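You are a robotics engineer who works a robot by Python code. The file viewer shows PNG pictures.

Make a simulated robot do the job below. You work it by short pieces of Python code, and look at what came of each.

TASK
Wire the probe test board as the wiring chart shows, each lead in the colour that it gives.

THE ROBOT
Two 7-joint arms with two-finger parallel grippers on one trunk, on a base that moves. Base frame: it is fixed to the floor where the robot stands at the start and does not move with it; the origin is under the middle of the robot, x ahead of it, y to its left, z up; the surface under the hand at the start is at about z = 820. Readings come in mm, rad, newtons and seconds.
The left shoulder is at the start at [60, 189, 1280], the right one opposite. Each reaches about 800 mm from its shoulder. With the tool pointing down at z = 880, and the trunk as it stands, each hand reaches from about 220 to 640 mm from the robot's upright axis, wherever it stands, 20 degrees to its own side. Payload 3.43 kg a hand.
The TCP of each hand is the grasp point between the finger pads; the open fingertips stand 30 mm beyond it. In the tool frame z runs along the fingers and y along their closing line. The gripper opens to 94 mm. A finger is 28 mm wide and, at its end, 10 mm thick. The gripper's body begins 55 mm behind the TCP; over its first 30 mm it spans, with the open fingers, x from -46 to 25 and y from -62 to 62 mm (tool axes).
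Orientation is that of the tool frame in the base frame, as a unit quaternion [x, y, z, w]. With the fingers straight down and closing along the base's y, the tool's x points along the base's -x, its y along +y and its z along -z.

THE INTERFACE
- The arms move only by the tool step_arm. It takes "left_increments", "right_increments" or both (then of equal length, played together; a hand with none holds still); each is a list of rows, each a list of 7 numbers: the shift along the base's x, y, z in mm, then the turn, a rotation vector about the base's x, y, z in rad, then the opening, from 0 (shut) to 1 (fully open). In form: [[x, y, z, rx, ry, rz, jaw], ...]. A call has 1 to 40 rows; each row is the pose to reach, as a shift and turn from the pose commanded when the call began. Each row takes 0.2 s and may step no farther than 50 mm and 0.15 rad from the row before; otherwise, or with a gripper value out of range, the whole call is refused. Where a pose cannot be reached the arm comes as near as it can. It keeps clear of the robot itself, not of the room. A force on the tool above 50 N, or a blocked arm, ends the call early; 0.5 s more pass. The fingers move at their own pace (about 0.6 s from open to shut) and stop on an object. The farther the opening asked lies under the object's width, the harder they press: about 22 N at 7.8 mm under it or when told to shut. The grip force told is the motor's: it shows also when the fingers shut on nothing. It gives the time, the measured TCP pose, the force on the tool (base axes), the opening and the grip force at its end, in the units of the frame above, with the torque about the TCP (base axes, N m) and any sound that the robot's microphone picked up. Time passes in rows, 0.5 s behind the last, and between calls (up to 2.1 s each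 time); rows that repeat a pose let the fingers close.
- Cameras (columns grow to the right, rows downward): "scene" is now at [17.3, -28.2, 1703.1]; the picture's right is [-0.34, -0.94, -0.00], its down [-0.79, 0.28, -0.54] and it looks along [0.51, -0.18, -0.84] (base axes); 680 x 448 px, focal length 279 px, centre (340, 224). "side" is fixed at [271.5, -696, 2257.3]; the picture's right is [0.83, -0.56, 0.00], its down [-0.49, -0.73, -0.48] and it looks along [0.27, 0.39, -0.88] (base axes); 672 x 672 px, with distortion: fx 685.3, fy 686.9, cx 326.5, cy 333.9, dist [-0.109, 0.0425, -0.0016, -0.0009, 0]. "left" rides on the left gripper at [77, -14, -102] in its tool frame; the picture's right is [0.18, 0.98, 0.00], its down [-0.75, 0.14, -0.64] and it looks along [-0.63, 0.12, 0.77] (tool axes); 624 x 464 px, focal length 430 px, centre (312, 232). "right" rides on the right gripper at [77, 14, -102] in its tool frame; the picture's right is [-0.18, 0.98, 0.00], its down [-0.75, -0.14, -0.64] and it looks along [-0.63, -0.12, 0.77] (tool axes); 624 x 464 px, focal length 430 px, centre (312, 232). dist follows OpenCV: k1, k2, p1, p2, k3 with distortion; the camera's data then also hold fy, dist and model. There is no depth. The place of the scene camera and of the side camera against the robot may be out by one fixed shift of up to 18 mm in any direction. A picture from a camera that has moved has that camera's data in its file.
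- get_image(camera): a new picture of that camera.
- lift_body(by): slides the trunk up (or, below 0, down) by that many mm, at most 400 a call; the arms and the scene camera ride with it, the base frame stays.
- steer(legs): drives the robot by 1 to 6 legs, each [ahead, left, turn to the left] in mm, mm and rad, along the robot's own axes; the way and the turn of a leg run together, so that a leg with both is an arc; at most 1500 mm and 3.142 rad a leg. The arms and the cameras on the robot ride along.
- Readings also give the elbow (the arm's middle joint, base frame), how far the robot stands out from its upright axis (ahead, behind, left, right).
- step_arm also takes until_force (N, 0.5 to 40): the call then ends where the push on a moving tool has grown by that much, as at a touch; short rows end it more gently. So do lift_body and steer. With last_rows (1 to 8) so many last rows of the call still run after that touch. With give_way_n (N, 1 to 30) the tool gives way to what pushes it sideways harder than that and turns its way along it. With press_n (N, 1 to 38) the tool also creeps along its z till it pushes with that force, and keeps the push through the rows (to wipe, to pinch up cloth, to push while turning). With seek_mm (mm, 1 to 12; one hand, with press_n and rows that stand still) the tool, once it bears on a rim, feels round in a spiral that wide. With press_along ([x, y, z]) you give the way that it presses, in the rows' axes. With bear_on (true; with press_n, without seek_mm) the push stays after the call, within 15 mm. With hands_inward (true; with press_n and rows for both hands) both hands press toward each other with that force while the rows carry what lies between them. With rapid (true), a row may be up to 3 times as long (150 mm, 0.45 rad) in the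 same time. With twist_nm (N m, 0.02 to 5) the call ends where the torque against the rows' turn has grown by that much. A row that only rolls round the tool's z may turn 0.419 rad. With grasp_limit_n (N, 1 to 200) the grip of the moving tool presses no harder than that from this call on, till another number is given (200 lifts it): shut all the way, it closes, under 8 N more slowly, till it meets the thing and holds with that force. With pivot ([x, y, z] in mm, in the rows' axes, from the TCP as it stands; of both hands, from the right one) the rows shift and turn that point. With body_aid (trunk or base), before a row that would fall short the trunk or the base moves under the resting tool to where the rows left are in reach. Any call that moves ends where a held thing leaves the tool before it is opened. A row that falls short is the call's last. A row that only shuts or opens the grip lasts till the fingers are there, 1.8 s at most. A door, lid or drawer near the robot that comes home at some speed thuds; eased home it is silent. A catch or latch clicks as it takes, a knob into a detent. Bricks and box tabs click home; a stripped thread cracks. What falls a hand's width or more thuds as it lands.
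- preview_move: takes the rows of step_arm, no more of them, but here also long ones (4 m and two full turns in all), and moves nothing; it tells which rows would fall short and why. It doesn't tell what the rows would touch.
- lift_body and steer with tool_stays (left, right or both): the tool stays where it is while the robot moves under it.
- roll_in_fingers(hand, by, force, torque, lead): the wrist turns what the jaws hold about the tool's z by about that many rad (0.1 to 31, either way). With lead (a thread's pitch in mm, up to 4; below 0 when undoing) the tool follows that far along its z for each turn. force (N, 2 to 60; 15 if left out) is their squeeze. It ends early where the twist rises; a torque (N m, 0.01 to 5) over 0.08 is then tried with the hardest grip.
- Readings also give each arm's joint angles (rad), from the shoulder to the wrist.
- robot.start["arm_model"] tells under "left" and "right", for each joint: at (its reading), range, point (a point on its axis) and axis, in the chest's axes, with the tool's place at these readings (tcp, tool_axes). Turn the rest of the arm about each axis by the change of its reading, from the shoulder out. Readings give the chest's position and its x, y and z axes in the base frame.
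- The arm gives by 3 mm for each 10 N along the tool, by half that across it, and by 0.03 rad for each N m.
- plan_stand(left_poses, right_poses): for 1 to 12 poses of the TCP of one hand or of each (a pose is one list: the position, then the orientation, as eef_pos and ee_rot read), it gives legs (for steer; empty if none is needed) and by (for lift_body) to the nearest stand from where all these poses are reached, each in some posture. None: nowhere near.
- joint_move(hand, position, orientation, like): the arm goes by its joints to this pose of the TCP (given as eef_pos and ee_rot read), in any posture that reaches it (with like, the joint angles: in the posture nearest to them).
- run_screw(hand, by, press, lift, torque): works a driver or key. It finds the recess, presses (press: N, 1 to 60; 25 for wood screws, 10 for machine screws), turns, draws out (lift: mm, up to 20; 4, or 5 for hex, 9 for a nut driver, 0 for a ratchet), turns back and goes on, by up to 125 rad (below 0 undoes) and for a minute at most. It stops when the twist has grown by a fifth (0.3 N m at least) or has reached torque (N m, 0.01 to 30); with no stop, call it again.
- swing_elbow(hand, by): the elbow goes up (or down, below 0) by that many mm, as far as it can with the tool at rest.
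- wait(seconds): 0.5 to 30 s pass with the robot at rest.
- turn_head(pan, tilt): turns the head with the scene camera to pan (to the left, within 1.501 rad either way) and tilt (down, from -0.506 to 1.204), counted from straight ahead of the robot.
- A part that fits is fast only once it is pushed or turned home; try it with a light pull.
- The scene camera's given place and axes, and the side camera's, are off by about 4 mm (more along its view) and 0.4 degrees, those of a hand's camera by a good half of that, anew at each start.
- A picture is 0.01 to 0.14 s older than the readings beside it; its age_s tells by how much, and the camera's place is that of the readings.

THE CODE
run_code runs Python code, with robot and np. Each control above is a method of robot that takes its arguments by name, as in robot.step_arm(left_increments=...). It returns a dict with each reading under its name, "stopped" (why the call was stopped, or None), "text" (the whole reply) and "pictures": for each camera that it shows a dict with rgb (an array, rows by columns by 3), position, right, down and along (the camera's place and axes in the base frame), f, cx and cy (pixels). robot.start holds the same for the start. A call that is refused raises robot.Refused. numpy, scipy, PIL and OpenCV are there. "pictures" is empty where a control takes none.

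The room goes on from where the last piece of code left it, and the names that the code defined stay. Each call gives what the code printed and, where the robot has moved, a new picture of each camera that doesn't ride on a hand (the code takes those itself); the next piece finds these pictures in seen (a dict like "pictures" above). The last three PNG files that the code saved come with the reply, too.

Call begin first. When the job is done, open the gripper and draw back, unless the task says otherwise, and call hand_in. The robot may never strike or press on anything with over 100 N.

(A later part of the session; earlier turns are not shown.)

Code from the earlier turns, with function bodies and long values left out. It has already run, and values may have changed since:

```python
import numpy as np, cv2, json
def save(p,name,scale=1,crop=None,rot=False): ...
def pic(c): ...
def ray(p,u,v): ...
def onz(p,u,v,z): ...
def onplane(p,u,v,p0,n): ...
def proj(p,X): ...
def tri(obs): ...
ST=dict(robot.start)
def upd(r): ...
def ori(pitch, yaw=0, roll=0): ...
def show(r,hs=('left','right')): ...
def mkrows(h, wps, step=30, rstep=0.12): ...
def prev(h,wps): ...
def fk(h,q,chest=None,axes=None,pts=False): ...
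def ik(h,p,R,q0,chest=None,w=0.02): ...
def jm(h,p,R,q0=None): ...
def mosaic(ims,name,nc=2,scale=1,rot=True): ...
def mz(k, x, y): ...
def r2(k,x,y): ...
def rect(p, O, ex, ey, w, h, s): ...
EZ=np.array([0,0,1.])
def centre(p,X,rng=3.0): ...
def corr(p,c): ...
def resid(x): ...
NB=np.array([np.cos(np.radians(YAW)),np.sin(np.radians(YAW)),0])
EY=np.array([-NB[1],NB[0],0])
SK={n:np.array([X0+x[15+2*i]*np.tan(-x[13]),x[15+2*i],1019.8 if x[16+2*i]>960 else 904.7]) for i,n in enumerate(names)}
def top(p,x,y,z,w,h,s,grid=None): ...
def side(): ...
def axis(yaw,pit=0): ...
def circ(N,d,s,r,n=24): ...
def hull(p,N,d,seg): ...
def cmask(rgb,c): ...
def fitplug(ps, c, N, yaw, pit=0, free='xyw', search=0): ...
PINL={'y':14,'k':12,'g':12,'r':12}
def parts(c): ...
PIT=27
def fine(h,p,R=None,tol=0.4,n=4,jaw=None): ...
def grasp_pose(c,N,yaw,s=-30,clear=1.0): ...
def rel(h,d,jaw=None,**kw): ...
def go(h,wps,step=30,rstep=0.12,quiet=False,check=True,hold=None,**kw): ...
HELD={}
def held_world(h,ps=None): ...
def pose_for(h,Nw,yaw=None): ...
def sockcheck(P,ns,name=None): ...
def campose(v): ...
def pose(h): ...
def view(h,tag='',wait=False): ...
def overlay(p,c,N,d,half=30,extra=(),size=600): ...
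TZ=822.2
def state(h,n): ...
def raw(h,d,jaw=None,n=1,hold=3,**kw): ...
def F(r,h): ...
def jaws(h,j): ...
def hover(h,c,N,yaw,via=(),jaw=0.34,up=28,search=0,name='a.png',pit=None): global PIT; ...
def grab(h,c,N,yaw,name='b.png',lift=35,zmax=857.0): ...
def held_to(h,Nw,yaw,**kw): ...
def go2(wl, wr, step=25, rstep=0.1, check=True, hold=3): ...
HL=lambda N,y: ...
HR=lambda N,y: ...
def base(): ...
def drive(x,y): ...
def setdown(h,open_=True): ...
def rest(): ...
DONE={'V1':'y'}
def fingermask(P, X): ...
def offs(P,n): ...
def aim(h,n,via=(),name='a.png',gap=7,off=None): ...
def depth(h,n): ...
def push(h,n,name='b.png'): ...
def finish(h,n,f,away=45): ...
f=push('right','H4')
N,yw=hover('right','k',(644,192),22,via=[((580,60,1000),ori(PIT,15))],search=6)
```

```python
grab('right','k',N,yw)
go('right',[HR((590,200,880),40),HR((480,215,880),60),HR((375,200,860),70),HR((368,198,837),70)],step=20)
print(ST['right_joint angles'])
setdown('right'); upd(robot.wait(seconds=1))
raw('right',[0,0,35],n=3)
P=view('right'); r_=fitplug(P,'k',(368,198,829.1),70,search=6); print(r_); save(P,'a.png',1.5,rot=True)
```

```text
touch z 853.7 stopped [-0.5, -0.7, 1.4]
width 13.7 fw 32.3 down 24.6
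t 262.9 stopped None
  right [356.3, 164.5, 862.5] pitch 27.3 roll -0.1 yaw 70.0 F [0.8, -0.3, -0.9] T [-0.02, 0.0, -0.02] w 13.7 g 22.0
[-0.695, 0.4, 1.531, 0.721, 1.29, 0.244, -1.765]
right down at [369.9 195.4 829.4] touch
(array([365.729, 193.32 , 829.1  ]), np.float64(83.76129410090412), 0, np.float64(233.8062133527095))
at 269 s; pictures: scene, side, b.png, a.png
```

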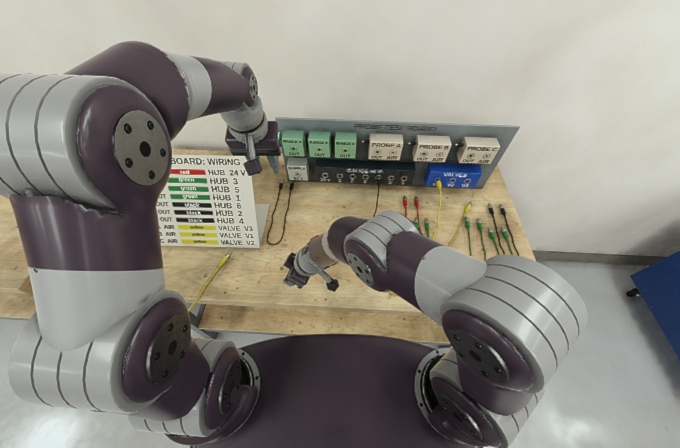

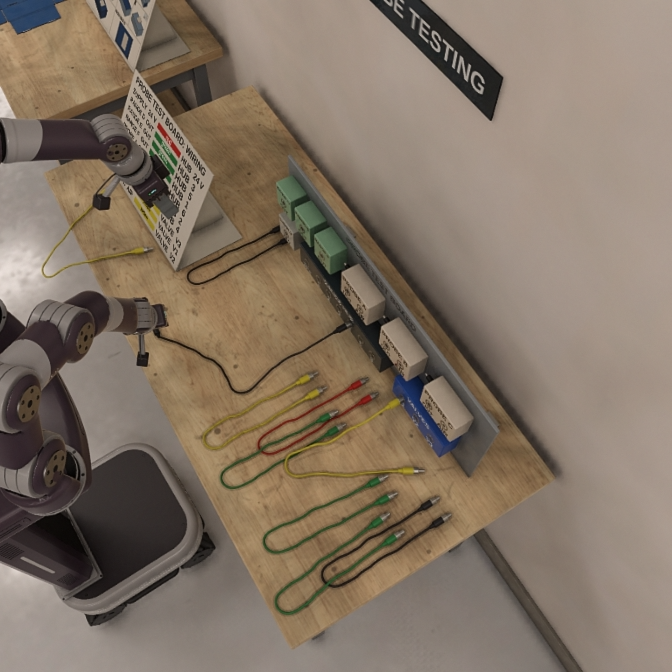

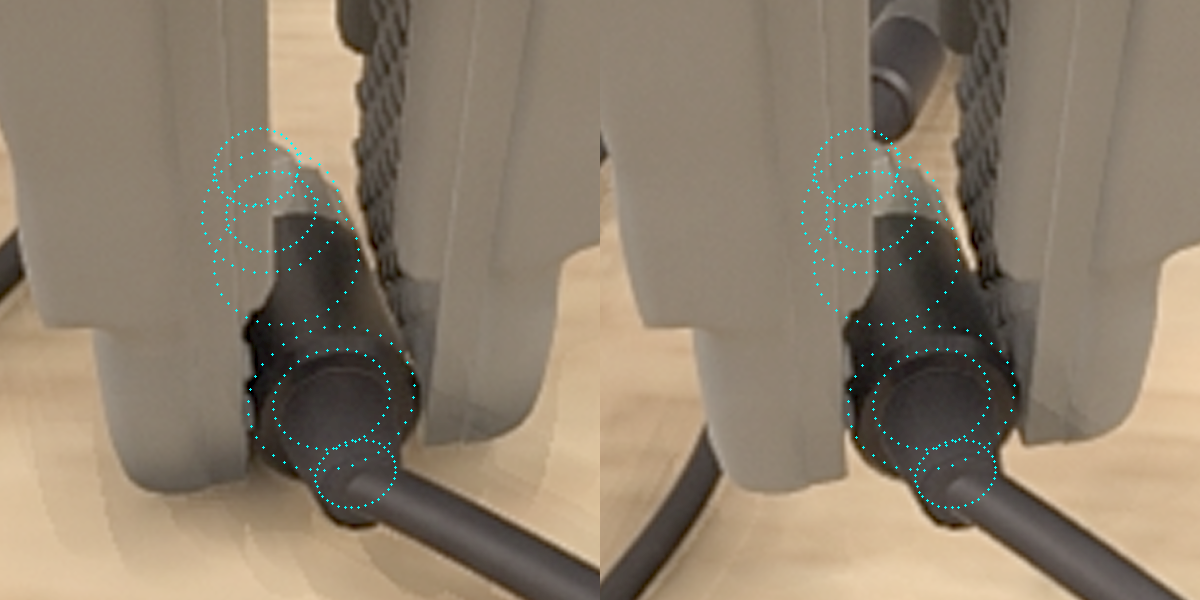

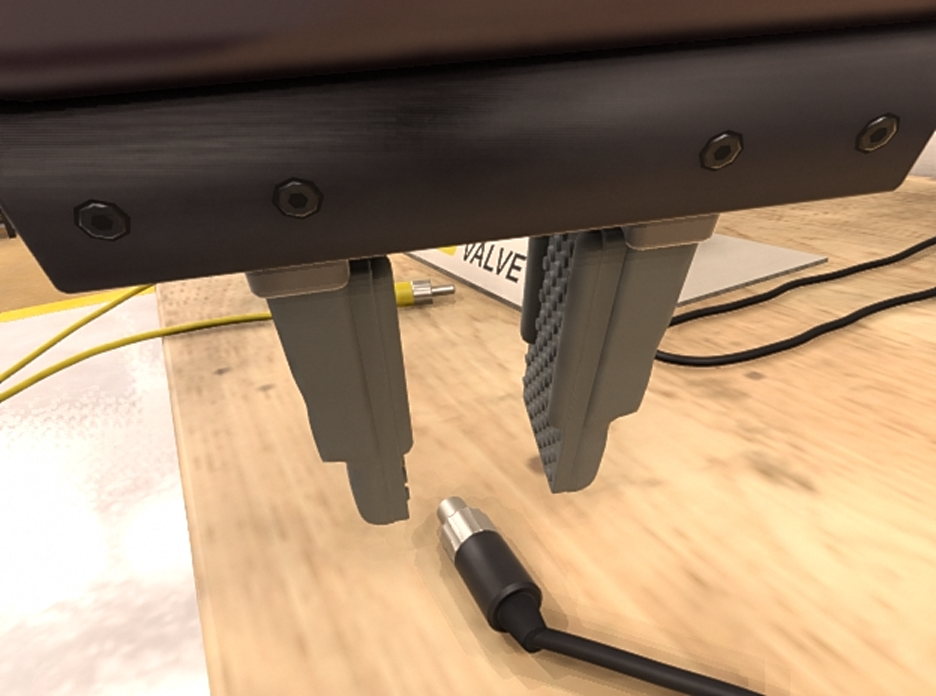

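```python
go('right',[((420,100,1000),ori(PIT,45)),((560,-170,1080),ori(PIT,0))]); print(ST['right_joint angles'])
go('left',[((500,215,1000),ori(8,0),0.3),((520,224,885),ori(8,0))]); print(ST['left_joint angles'])
P=view('left'); save(P,'a.png',1.5,rot=True); save(top(P,540,235,824.2,130,130,6,10),'b.png')
```

```text
t 274.1 stopped None
  right [560.2, -169.9, 1079.1] pitch 26.8 roll -0.2 yaw 0.2 F [0.0, 0.0, 0.1] T [-0.02, -0.04, -0.01] w 30.5 g 0.1
[0.038, 0.696, -0.117, 1.878, 0.094, 0.215, -0.136]
t 277.2 stopped None
  left [516.4, 222.1, 884.8] pitch 7.9 roll -0.0 yaw 0.1 F [-0.5, -0.1, 0.2] T [0.01, 0.01, -0.01] w 28.2 g 0.1
[-0.003, 0.787, 0.679, 1.171, -0.003, 0.363, 0.012]
at 277 s; pictures: scene, side, a.png, b.png
```

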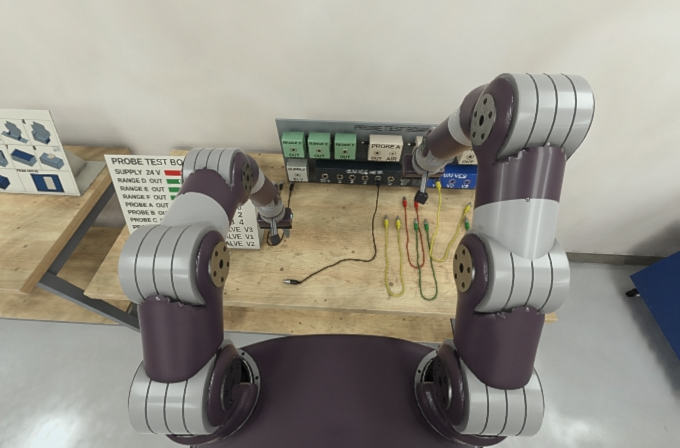

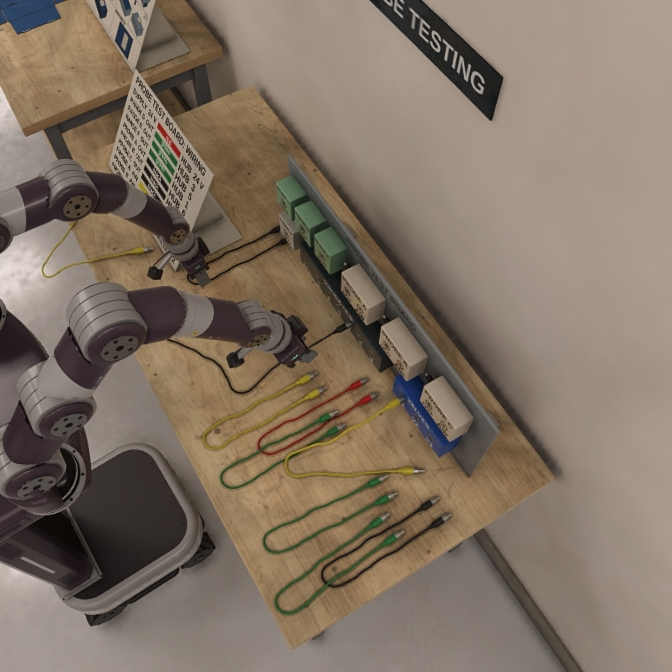

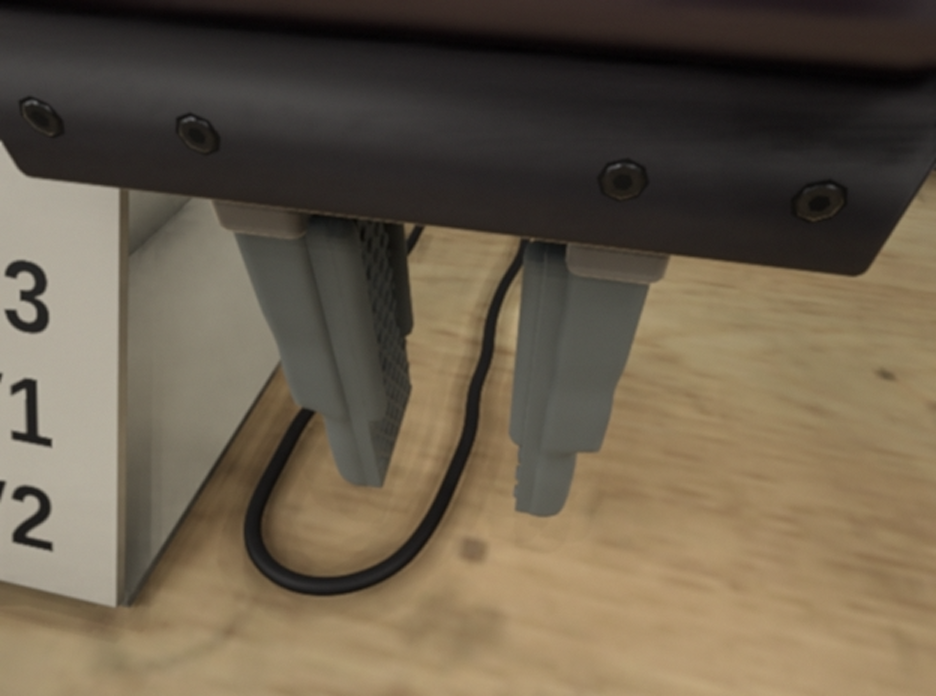

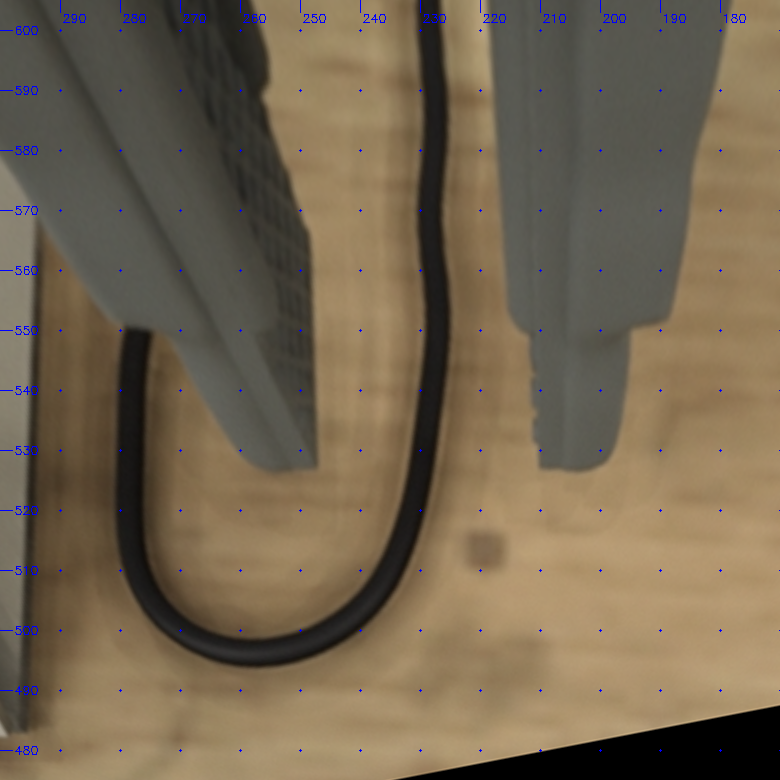

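```python
h='left'
go(h,[((526,228.5,859),ori(4,-4))],step=12,quiet=True)
r=raw(h,[0,0,-12],n=8,hold=0,until_force=2.5); upd(robot.wait(seconds=0.5)); print(pose(h)[0],r['stopped'])
raw(h,[0,0,0.4],hold=1); r=jaws(h,0); print(r['left_gripper_width'])
raw(h,[0,0,5],n=2)
go(h,[((490,190,860),ori(6,8)),((470,110,860),ori(8,28)),((478,50,860),ori(8,36))],step=12)
save(view(h),'a.png',1.5,rot=True); save(top(side(),550,80,827,700,560,1.7,50),'c.png')
```

```text
[528.73  229.112 850.12 ] stopped in row 8 (left hand): the force on the tool changed by as much as was asked; the commanded pose now lies on the row's line, as far along as the tool got
4.0
t 288.6 stopped None
  left [476.5, 50.3, 860.2] pitch 8.3 roll -0.2 yaw 36.0 F [-0.5, -0.1, -0.5] T [0.01, -0.01, 0.0] w 4.0 g 22.2
at 289 s; pictures: scene, side, a.png, c.png
```

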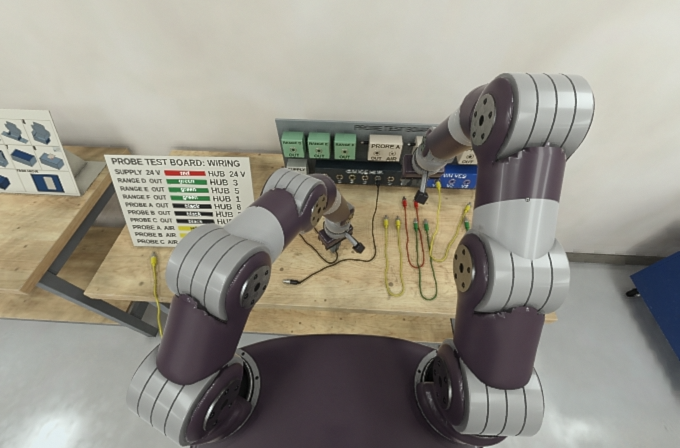

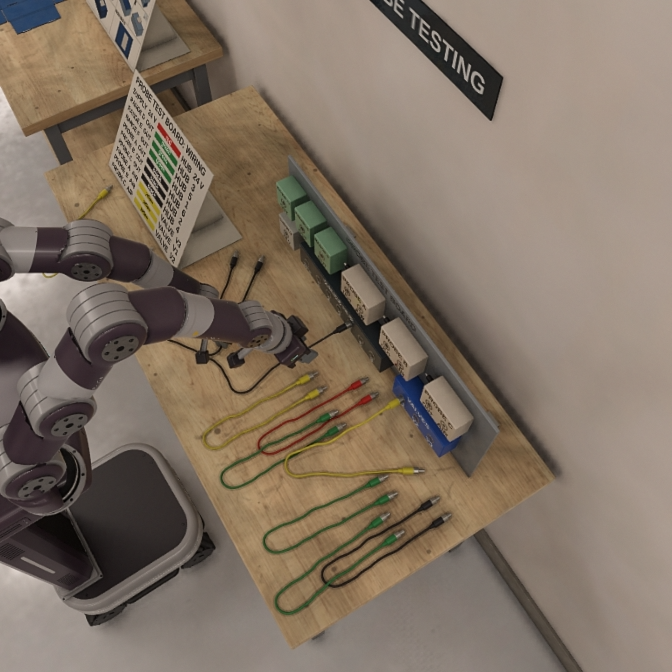

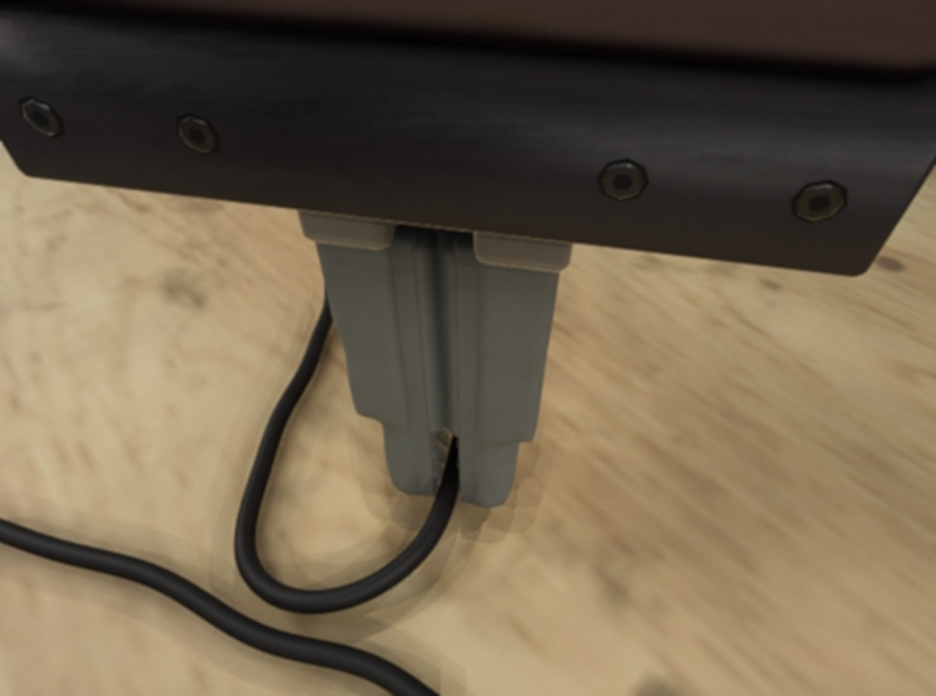

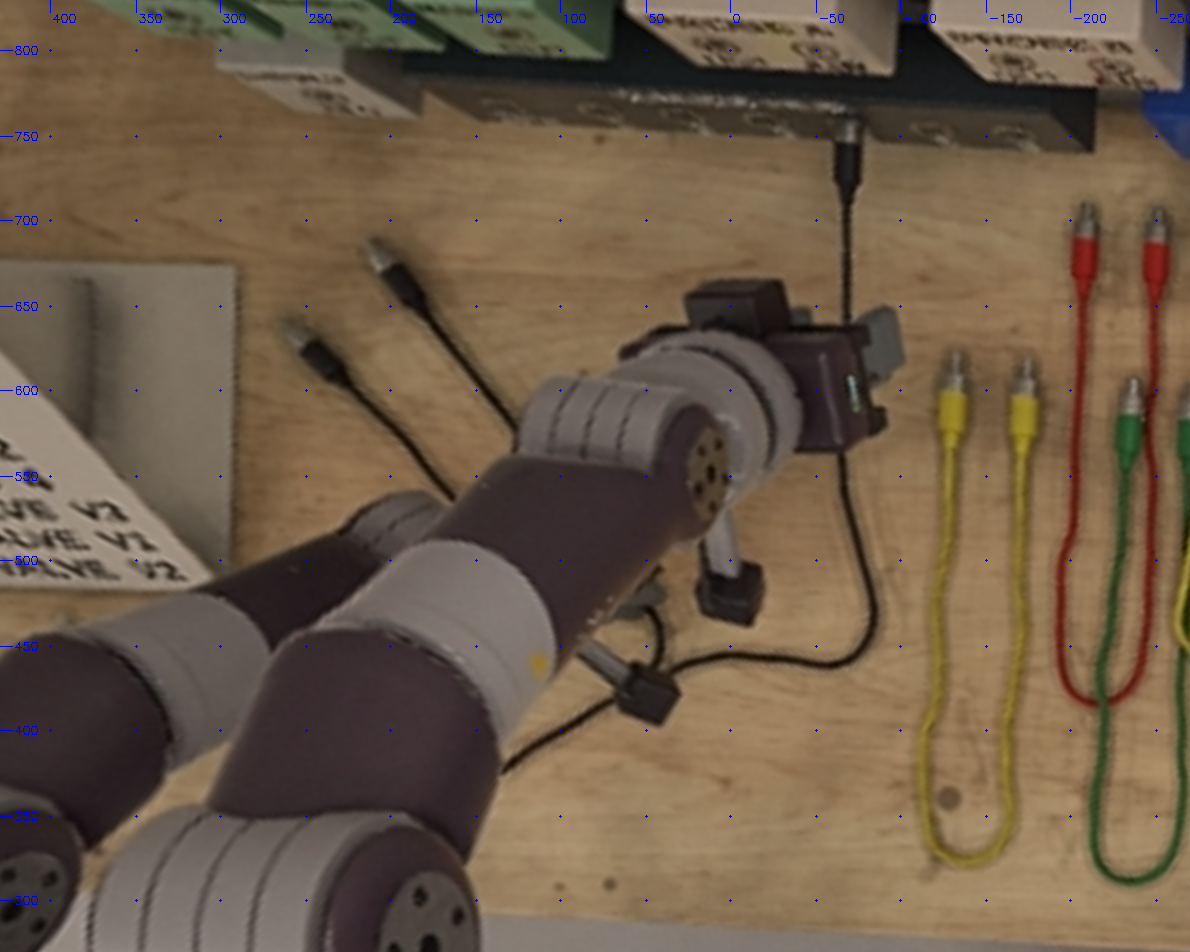

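```python
go(h,[((497,5,858),ori(8,42))],step=12,quiet=True)
jaws(h,0.3); raw(h,[0,0,60],n=3)
go('left',[((470,120,1100),ori(12,10)),((470,230,1220),ori(12,0))],quiet=True)
save(top(side(),550,80,827,700,560,1.7,50),'c.png')
```

```text
at 297 s; pictures: scene, side, c.png
```

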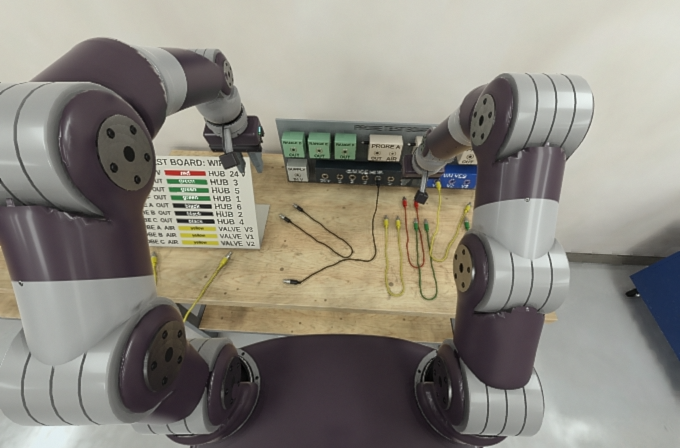

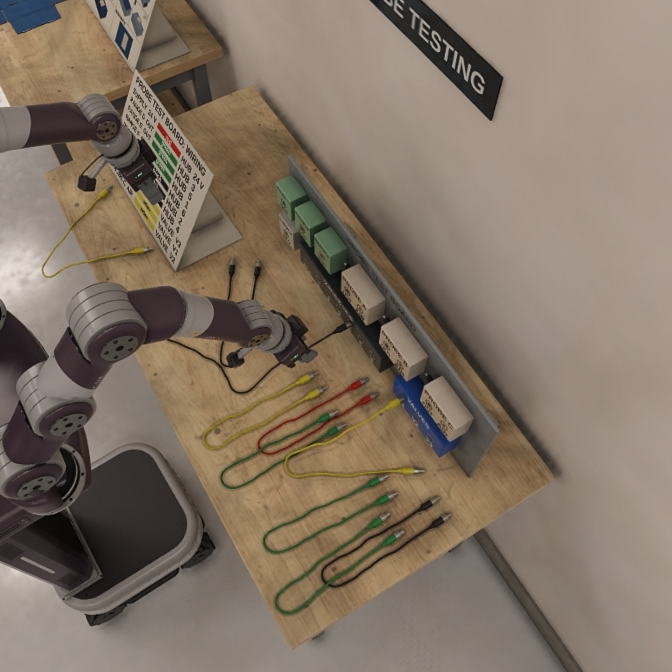

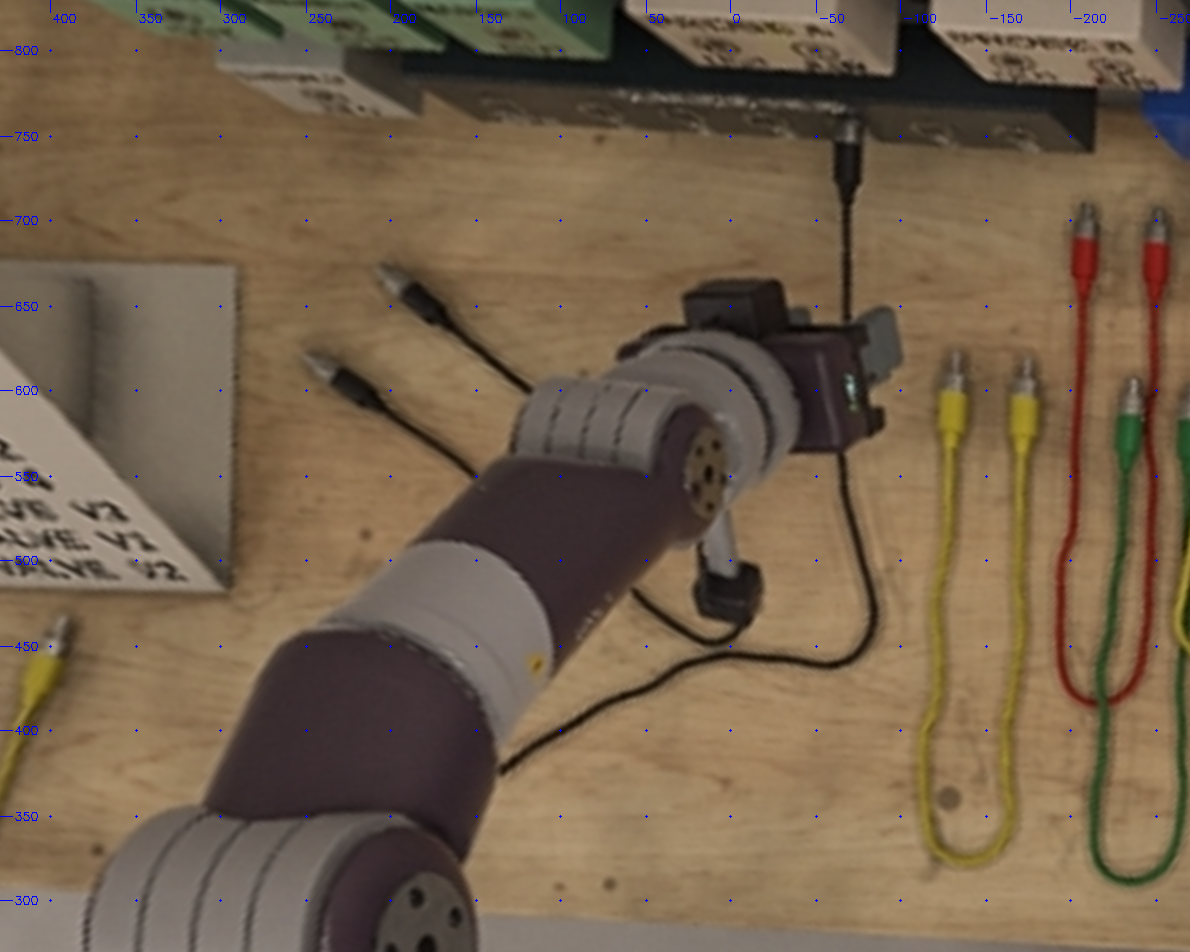

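```python
TOUCH={'right':[854.7,854.3,854.5,853.7],'left':[853.7,854.3]}
def grab(h,c,N,yaw,name='b.png',lift=35,zmax=856.8):
    p,R=grasp_pose(c,N,yaw,s=-32)
    go(h,[(p+[0,0,16],R)],step=12,quiet=True)
    go(h,[(p+[0,0,4],R)],step=12,quiet=True,check=False)
    r=raw(h,[0,0,-12],n=8,hold=0,until_force=2.5)
    upd(robot.wait(seconds=0.5)); P0=view(h); p0,R0=P0['pose']; z=p0[2]
    print('touch z %.1f'%z,'stopped' if r['stopped'] else 'NO TOUCH',ST[h+'_ft_force'])
    if z>zmax: 
        save(P0,name,2,rot=True); raise RuntimeError('touched too high')
    if r['stopped']: TOUCH[h].append(z)
    down=np.mean(TOUCH[h])-TZ-7.0
    N0,y0,_,sc_=fitplug(P0,c,[N[0],N[1],z-down],yaw)
    d=R0.apply([-1,0,0]); d[2]=0; d/=np.linalg.norm(d)
    fw=(N0-p0)@d+0.9
    raw(h,[0,0,0.4],hold=1)
    r=jaws(h,0); P1=view(h)
    Nt=R0.inv().apply(d*fw+[0,0,-down-0.2]); Nt[1]=0
    dt=R0.inv().apply(d); dt[1]=0; dt/=np.linalg.norm(dt)
    HELD[h]=dict(c=c,N=Nt,d=dt); print('width',r[h+'_gripper_width'],'fw %.1f down %.1f'%(fw,down))
    if not 12<r[h+'_gripper_width']<14.6: 
        save(P1,name,2,rot=True); raise RuntimeError('odd width')
    raw(h,[0,0,lift],n=3); P2=view(h)
    save(np.hstack([overlay(P1,c,*held_world(h,P1['pose'])),overlay(P2,c,*held_world(h,P2['pose']))]),name)
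N,yw=hover('right','k',(666,198),48,via=[((590,60,1000),ori(PIT,30))],search=6)
grab('right','k',N,yw,name='c.png')
aim('right','H2',via=[HR((690,110,890),28),HR((685,20,905),5)],name='b.png')
```

```text
Traceback (most recent call last):
  File "code47", line 26, in <module>
    N,yw=hover('right','k',(666,198),48,via=[((590,60,1000),ori(PIT,30))],search=6)
         ~~~~~^^^^^^^^^^^^^^^^^^^^^^^^^^^^^^^^^^^^^^^^^^^^^^^^^^^^^^^^^^^^^^^^^^^^^
  File "code32", line 8, in hover
    go(h,list(via)+[(p+[0,0,up]-axis(yaw)*8,R,jaw)],quiet=True)
    ~~^^^^^^^^^^^^^^^^^^^^^^^^^^^^^^^^^^^^^^^^^^^^^^^^^^^^^^^^^
  File "code22", line 10, in go
    if 'every row is in reach' not in t: raise RuntimeError(t)
                                         ^^^^^^^^^^^^^^^^^^^^^
RuntimeError: right hand would fall short: row 15, 16, 17, 18 (row 15: the arm is stretched; short by 8.0 mm and 0.017 rad; the last pose is in reach with the trunk moved by -50.0 mm; with body_aid the robot looks for a place from which the rows are in reach)
at 297 s; pictures: scene, side
```

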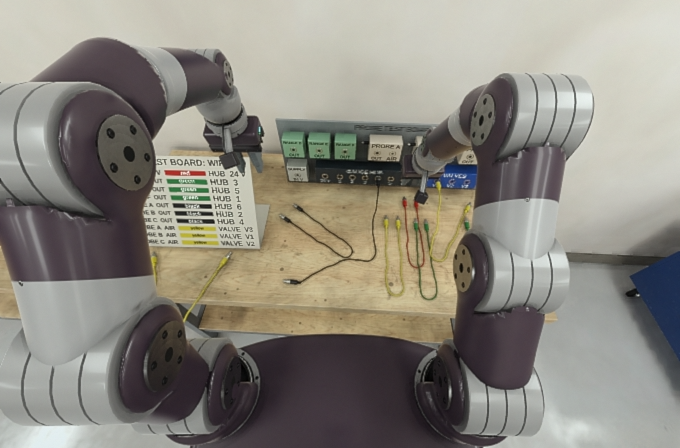

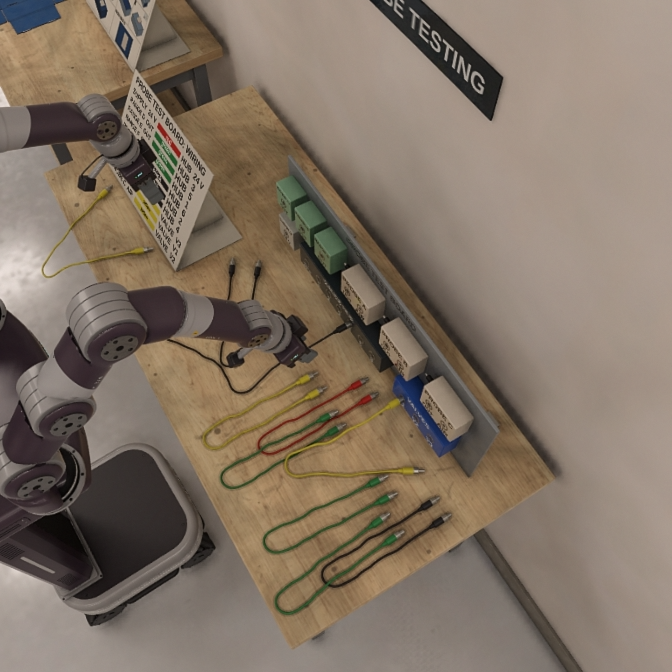

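```python
drive(5,140)
N,yw=hover('right','k',(666,198),48,via=[((590,60,1000),ori(PIT,30))],search=6)
grab('right','k',N,yw,name='c.png')
aim('right','H2',via=[HR((690,110,890),28),HR((685,20,905),5)],name='b.png')
```

```text
base [6.3, 141.1, -0.013] None 
right plug [663.3 193.1 829.1] yaw 48.9 score 244 [-0.283, 1.426, -0.056, 0.998, 0.611, 0.435, -1.073]
touch z 854.6 stopped [0.2, -0.3, -0.9]
width 13.1 fw 31.2 down 25.2
 aim H2 {'H24': [0.0, -1.0, 0.1], 'H1': [0.0, -1.0, 0.1], 'H5': [-0.2, -0.9, 0.1]} err -1.1 -2.6 depth -18.5
 aim H2 {'H24': [0.2, -0.3, 0.1], 'H1': [0.0, -0.3, 0.1], 'H5': [-1.0, -0.1, 0.1]} err 0.3 0.3 depth -18.7
at 314 s; pictures: scene, side, a.png, c.png, b.png
```

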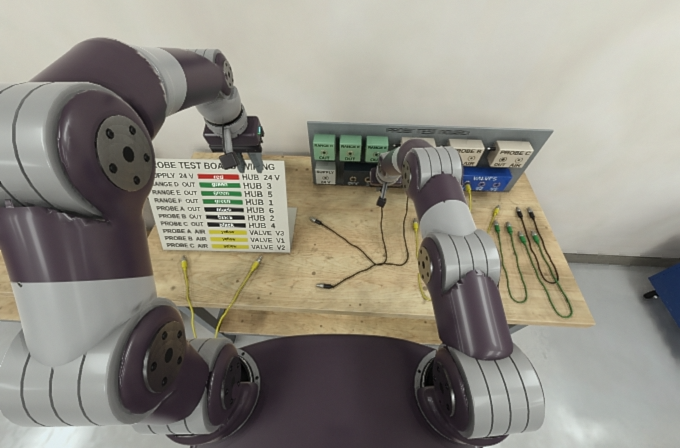

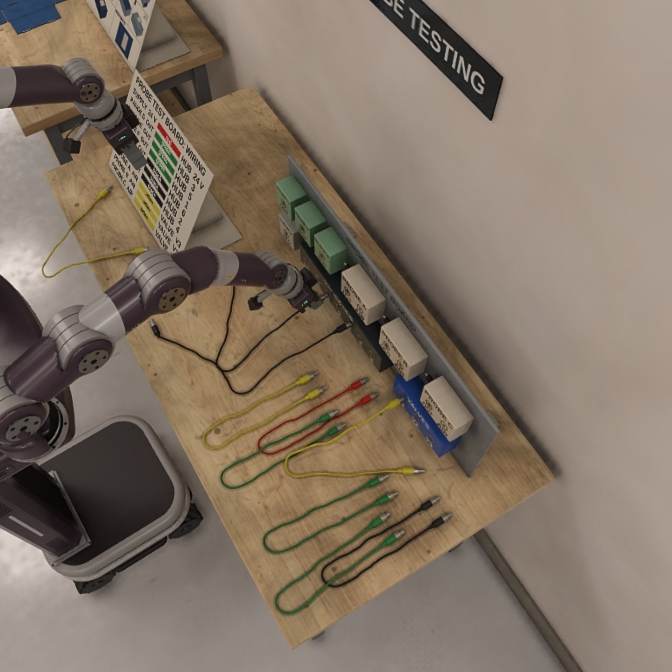

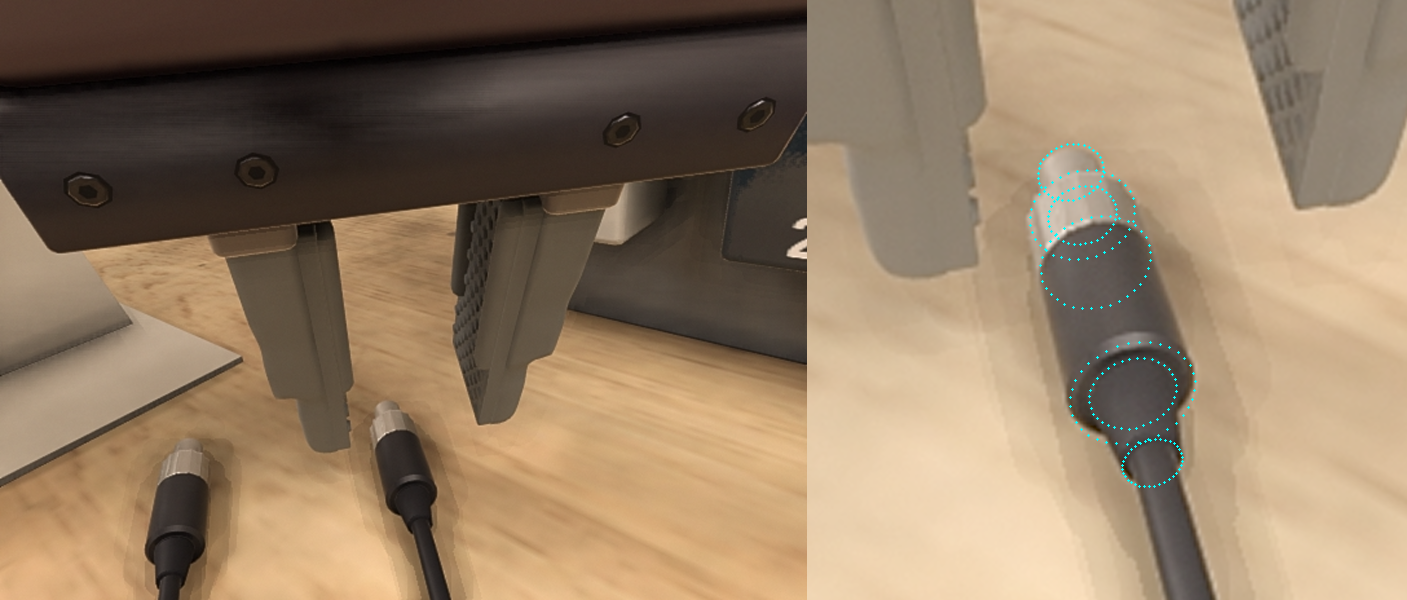

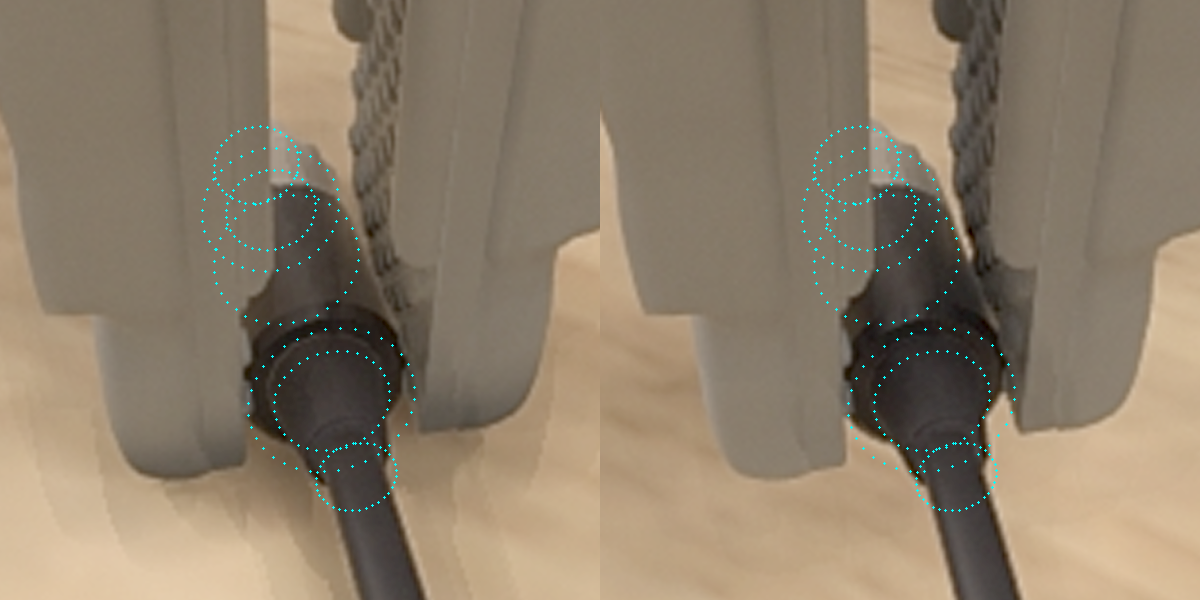

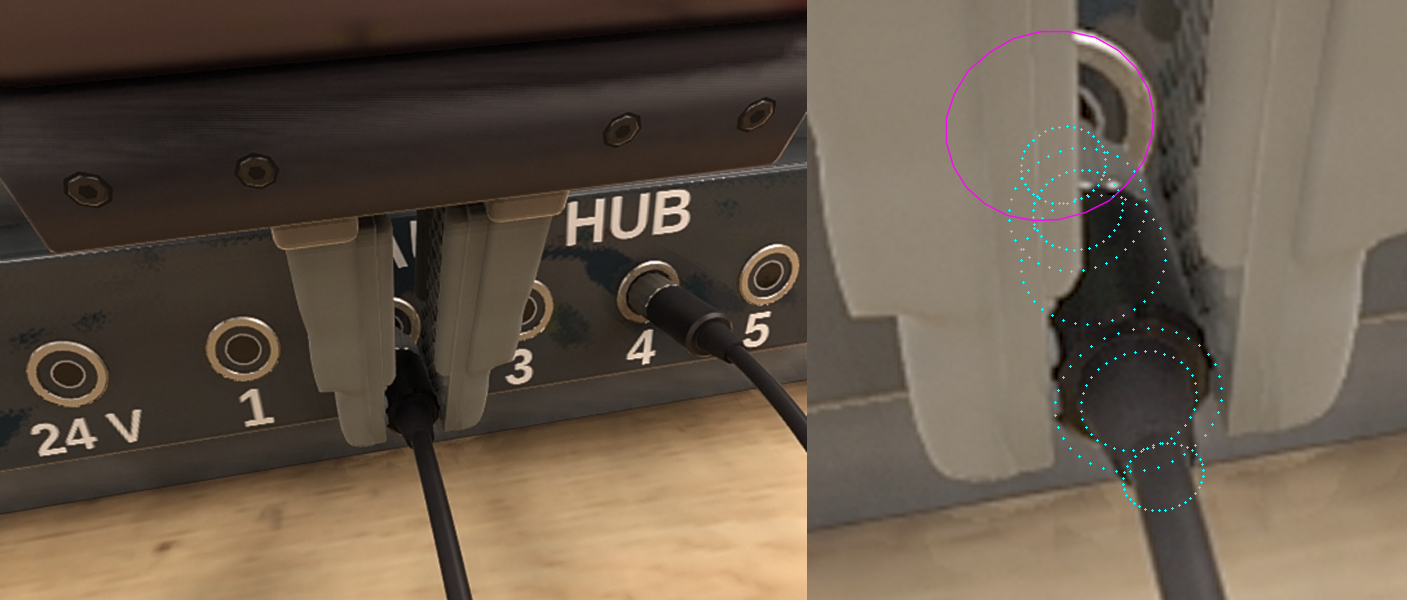

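```python
def refine(h,P=None):
    P=P or view(h); c=HELD[h]['c']; Nw,d=held_world(h,P['pose'])
    lat=P['pose'][1].apply([0,1,0])*(-1 if h=='right' else 1); up=np.cross(d,P['pose'][1].apply([0,1,0])); up*=np.sign(up[2])
    ss=np.arange(-19,-1,0.2); prof=0
    for ph in np.radians([8,16,24,32]):
        X=Nw+ss[:,None]*d+7*(np.cos(ph)*up+np.sin(ph)*lat); uv=proj(P,X).astype(np.float32)
        v=cv2.remap(P['rgb'].astype(np.float32),uv[None,:,0],uv[None,:,1],cv2.INTER_LINEAR)[0]
        prof=prof+(np.log(v.mean(1)+8) if c=='k' else -(v.max(1)-v.min(1))/(v.max(1)+8) if c=='r' else np.log((v[:,2]+8)/(v[:,1]+8)) if c=='y' else np.log((v[:,0]+8)/(v[:,1]+8)))
    g=np.convolve(prof,np.r_[np.ones(6),0,-np.ones(6)],'valid'); i=int(np.argmax(g)); sh=ss[i+6]+10
    print(' seat shift %.1f'%sh)
    if abs(sh)<5: HELD[h]['N']=HELD[h]['N']+HELD[h]['d']*sh
refine('right'); refine('right')
f=push('right','H2'); finish('right','H2',f)
N,yw=hover('right','k',(613,236),57,via=[((600,40,1000),ori(PIT,20))],search=9)
```

```text
seat shift 1.4
 seat shift -0.0
 stage1 depth -7.4 y 0.1 z -0.7 stopped [-0.2, 0.3, 0.7]
   HEARD snap
 stage2 depth 1.3 y -1.1 z -1.0 [-14.83   1.22   2.41] snap True
 pull 5.2 N depth 1.0 -> 0.3
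right plug [617.1 228.3 829.1] yaw 58.1 score 253 [-0.356, 1.204, 0.253, 1.005, 0.78, 0.401, -1.332]
at 330 s; pictures: scene, side, b.png, a.png
```

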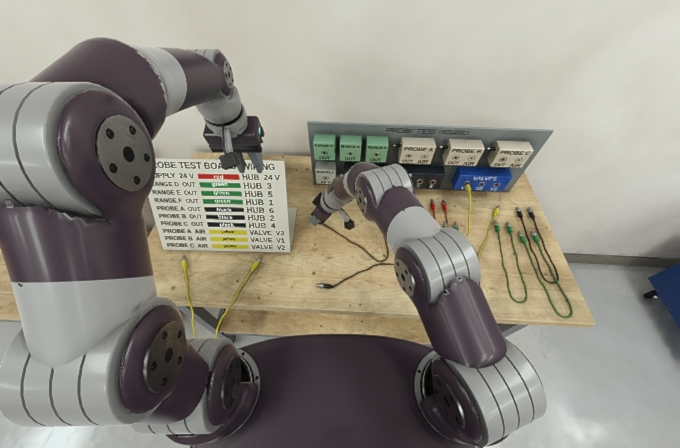

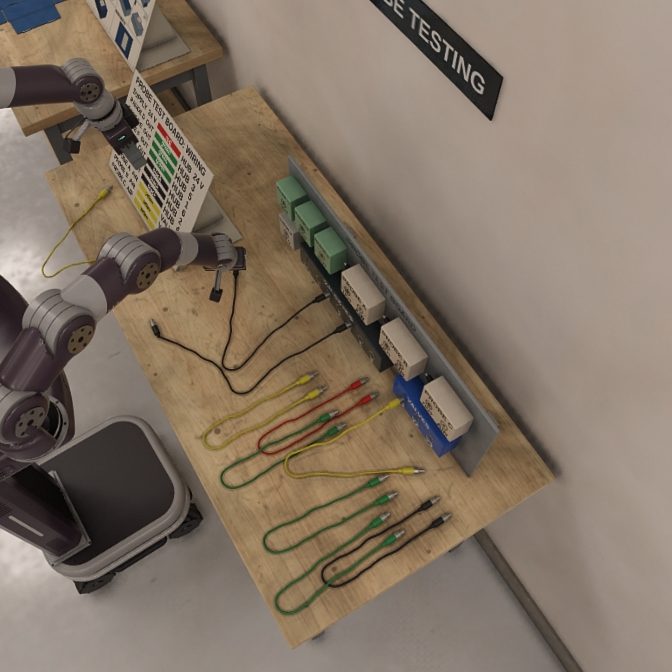

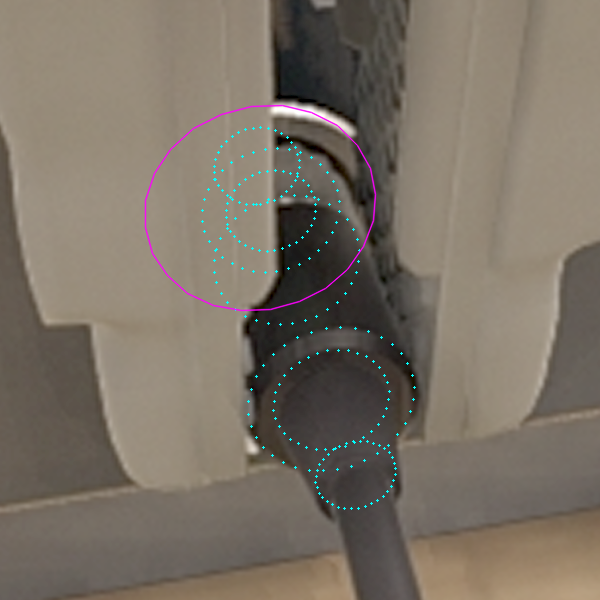

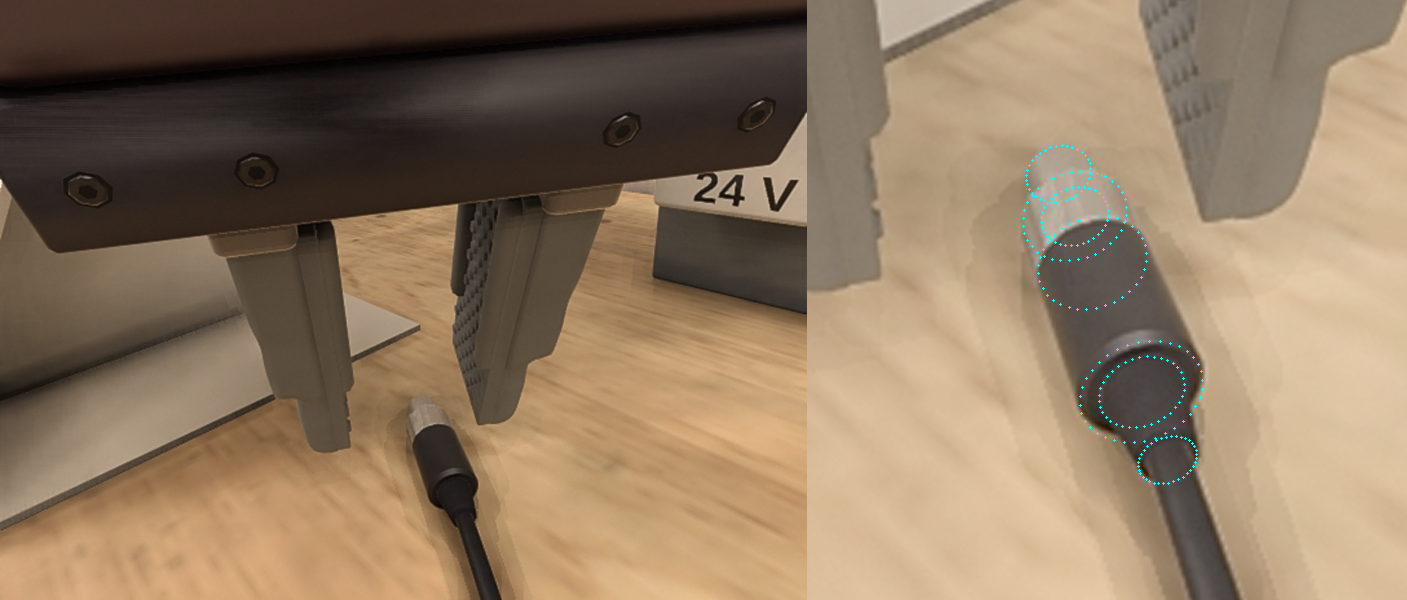

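```python
grab('right','k',N,yw); refine('right')
go('right',[HR((560,232,875),68),HR((470,240,875),82),HR((420,272,860),88),HR((420,272,837),88)],step=20)
print(ST['right_joint angles'])
setdown('right'); upd(robot.wait(seconds=1))
raw('right',[0,0,35],n=3)
P=view('right'); r_=fitplug(P,'k',(420,272,829.1),88,search=6); print(r_); save(P,'a.png',1.5,rot=True)
go('right',[((450,130,1020),ori(PIT,50)),((570,-100,1100),ori(PIT,0))]); print(ST['right_joint angles'])
```

```text
touch z 854.4 stopped [-0.8, -0.6, 0.0]
width 13.3 fw 30.5 down 25.2
 seat shift 0.4
t 341.0 stopped None
  right [416.0, 241.5, 864.7] pitch 27.0 roll 0.0 yaw 87.8 F [-0.2, -0.3, -0.3] T [-0.03, 0.0, 0.0] w 13.3 g 21.9
[-0.52, 0.757, 0.88, 1.119, 1.285, 0.414, -2.225]
right down at [420.2 271.1 830. ] touch
(array([414.426, 269.228, 829.1  ]), np.float64(103.06197920803783), 0, np.float64(208.73915764520055))
t 351.9 stopped None
  right [567.5, -100.4, 1099.2] pitch 27.3 roll 0.1 yaw 0.5 F [0.4, -0.5, 0.7] T [-0.03, -0.02, -0.01] w 30.4 g 0.1
[0.12, 0.613, -0.052, 1.848, 0.243, 0.267, -0.354]
at 352 s; pictures: scene, side, b.png, a.png
```

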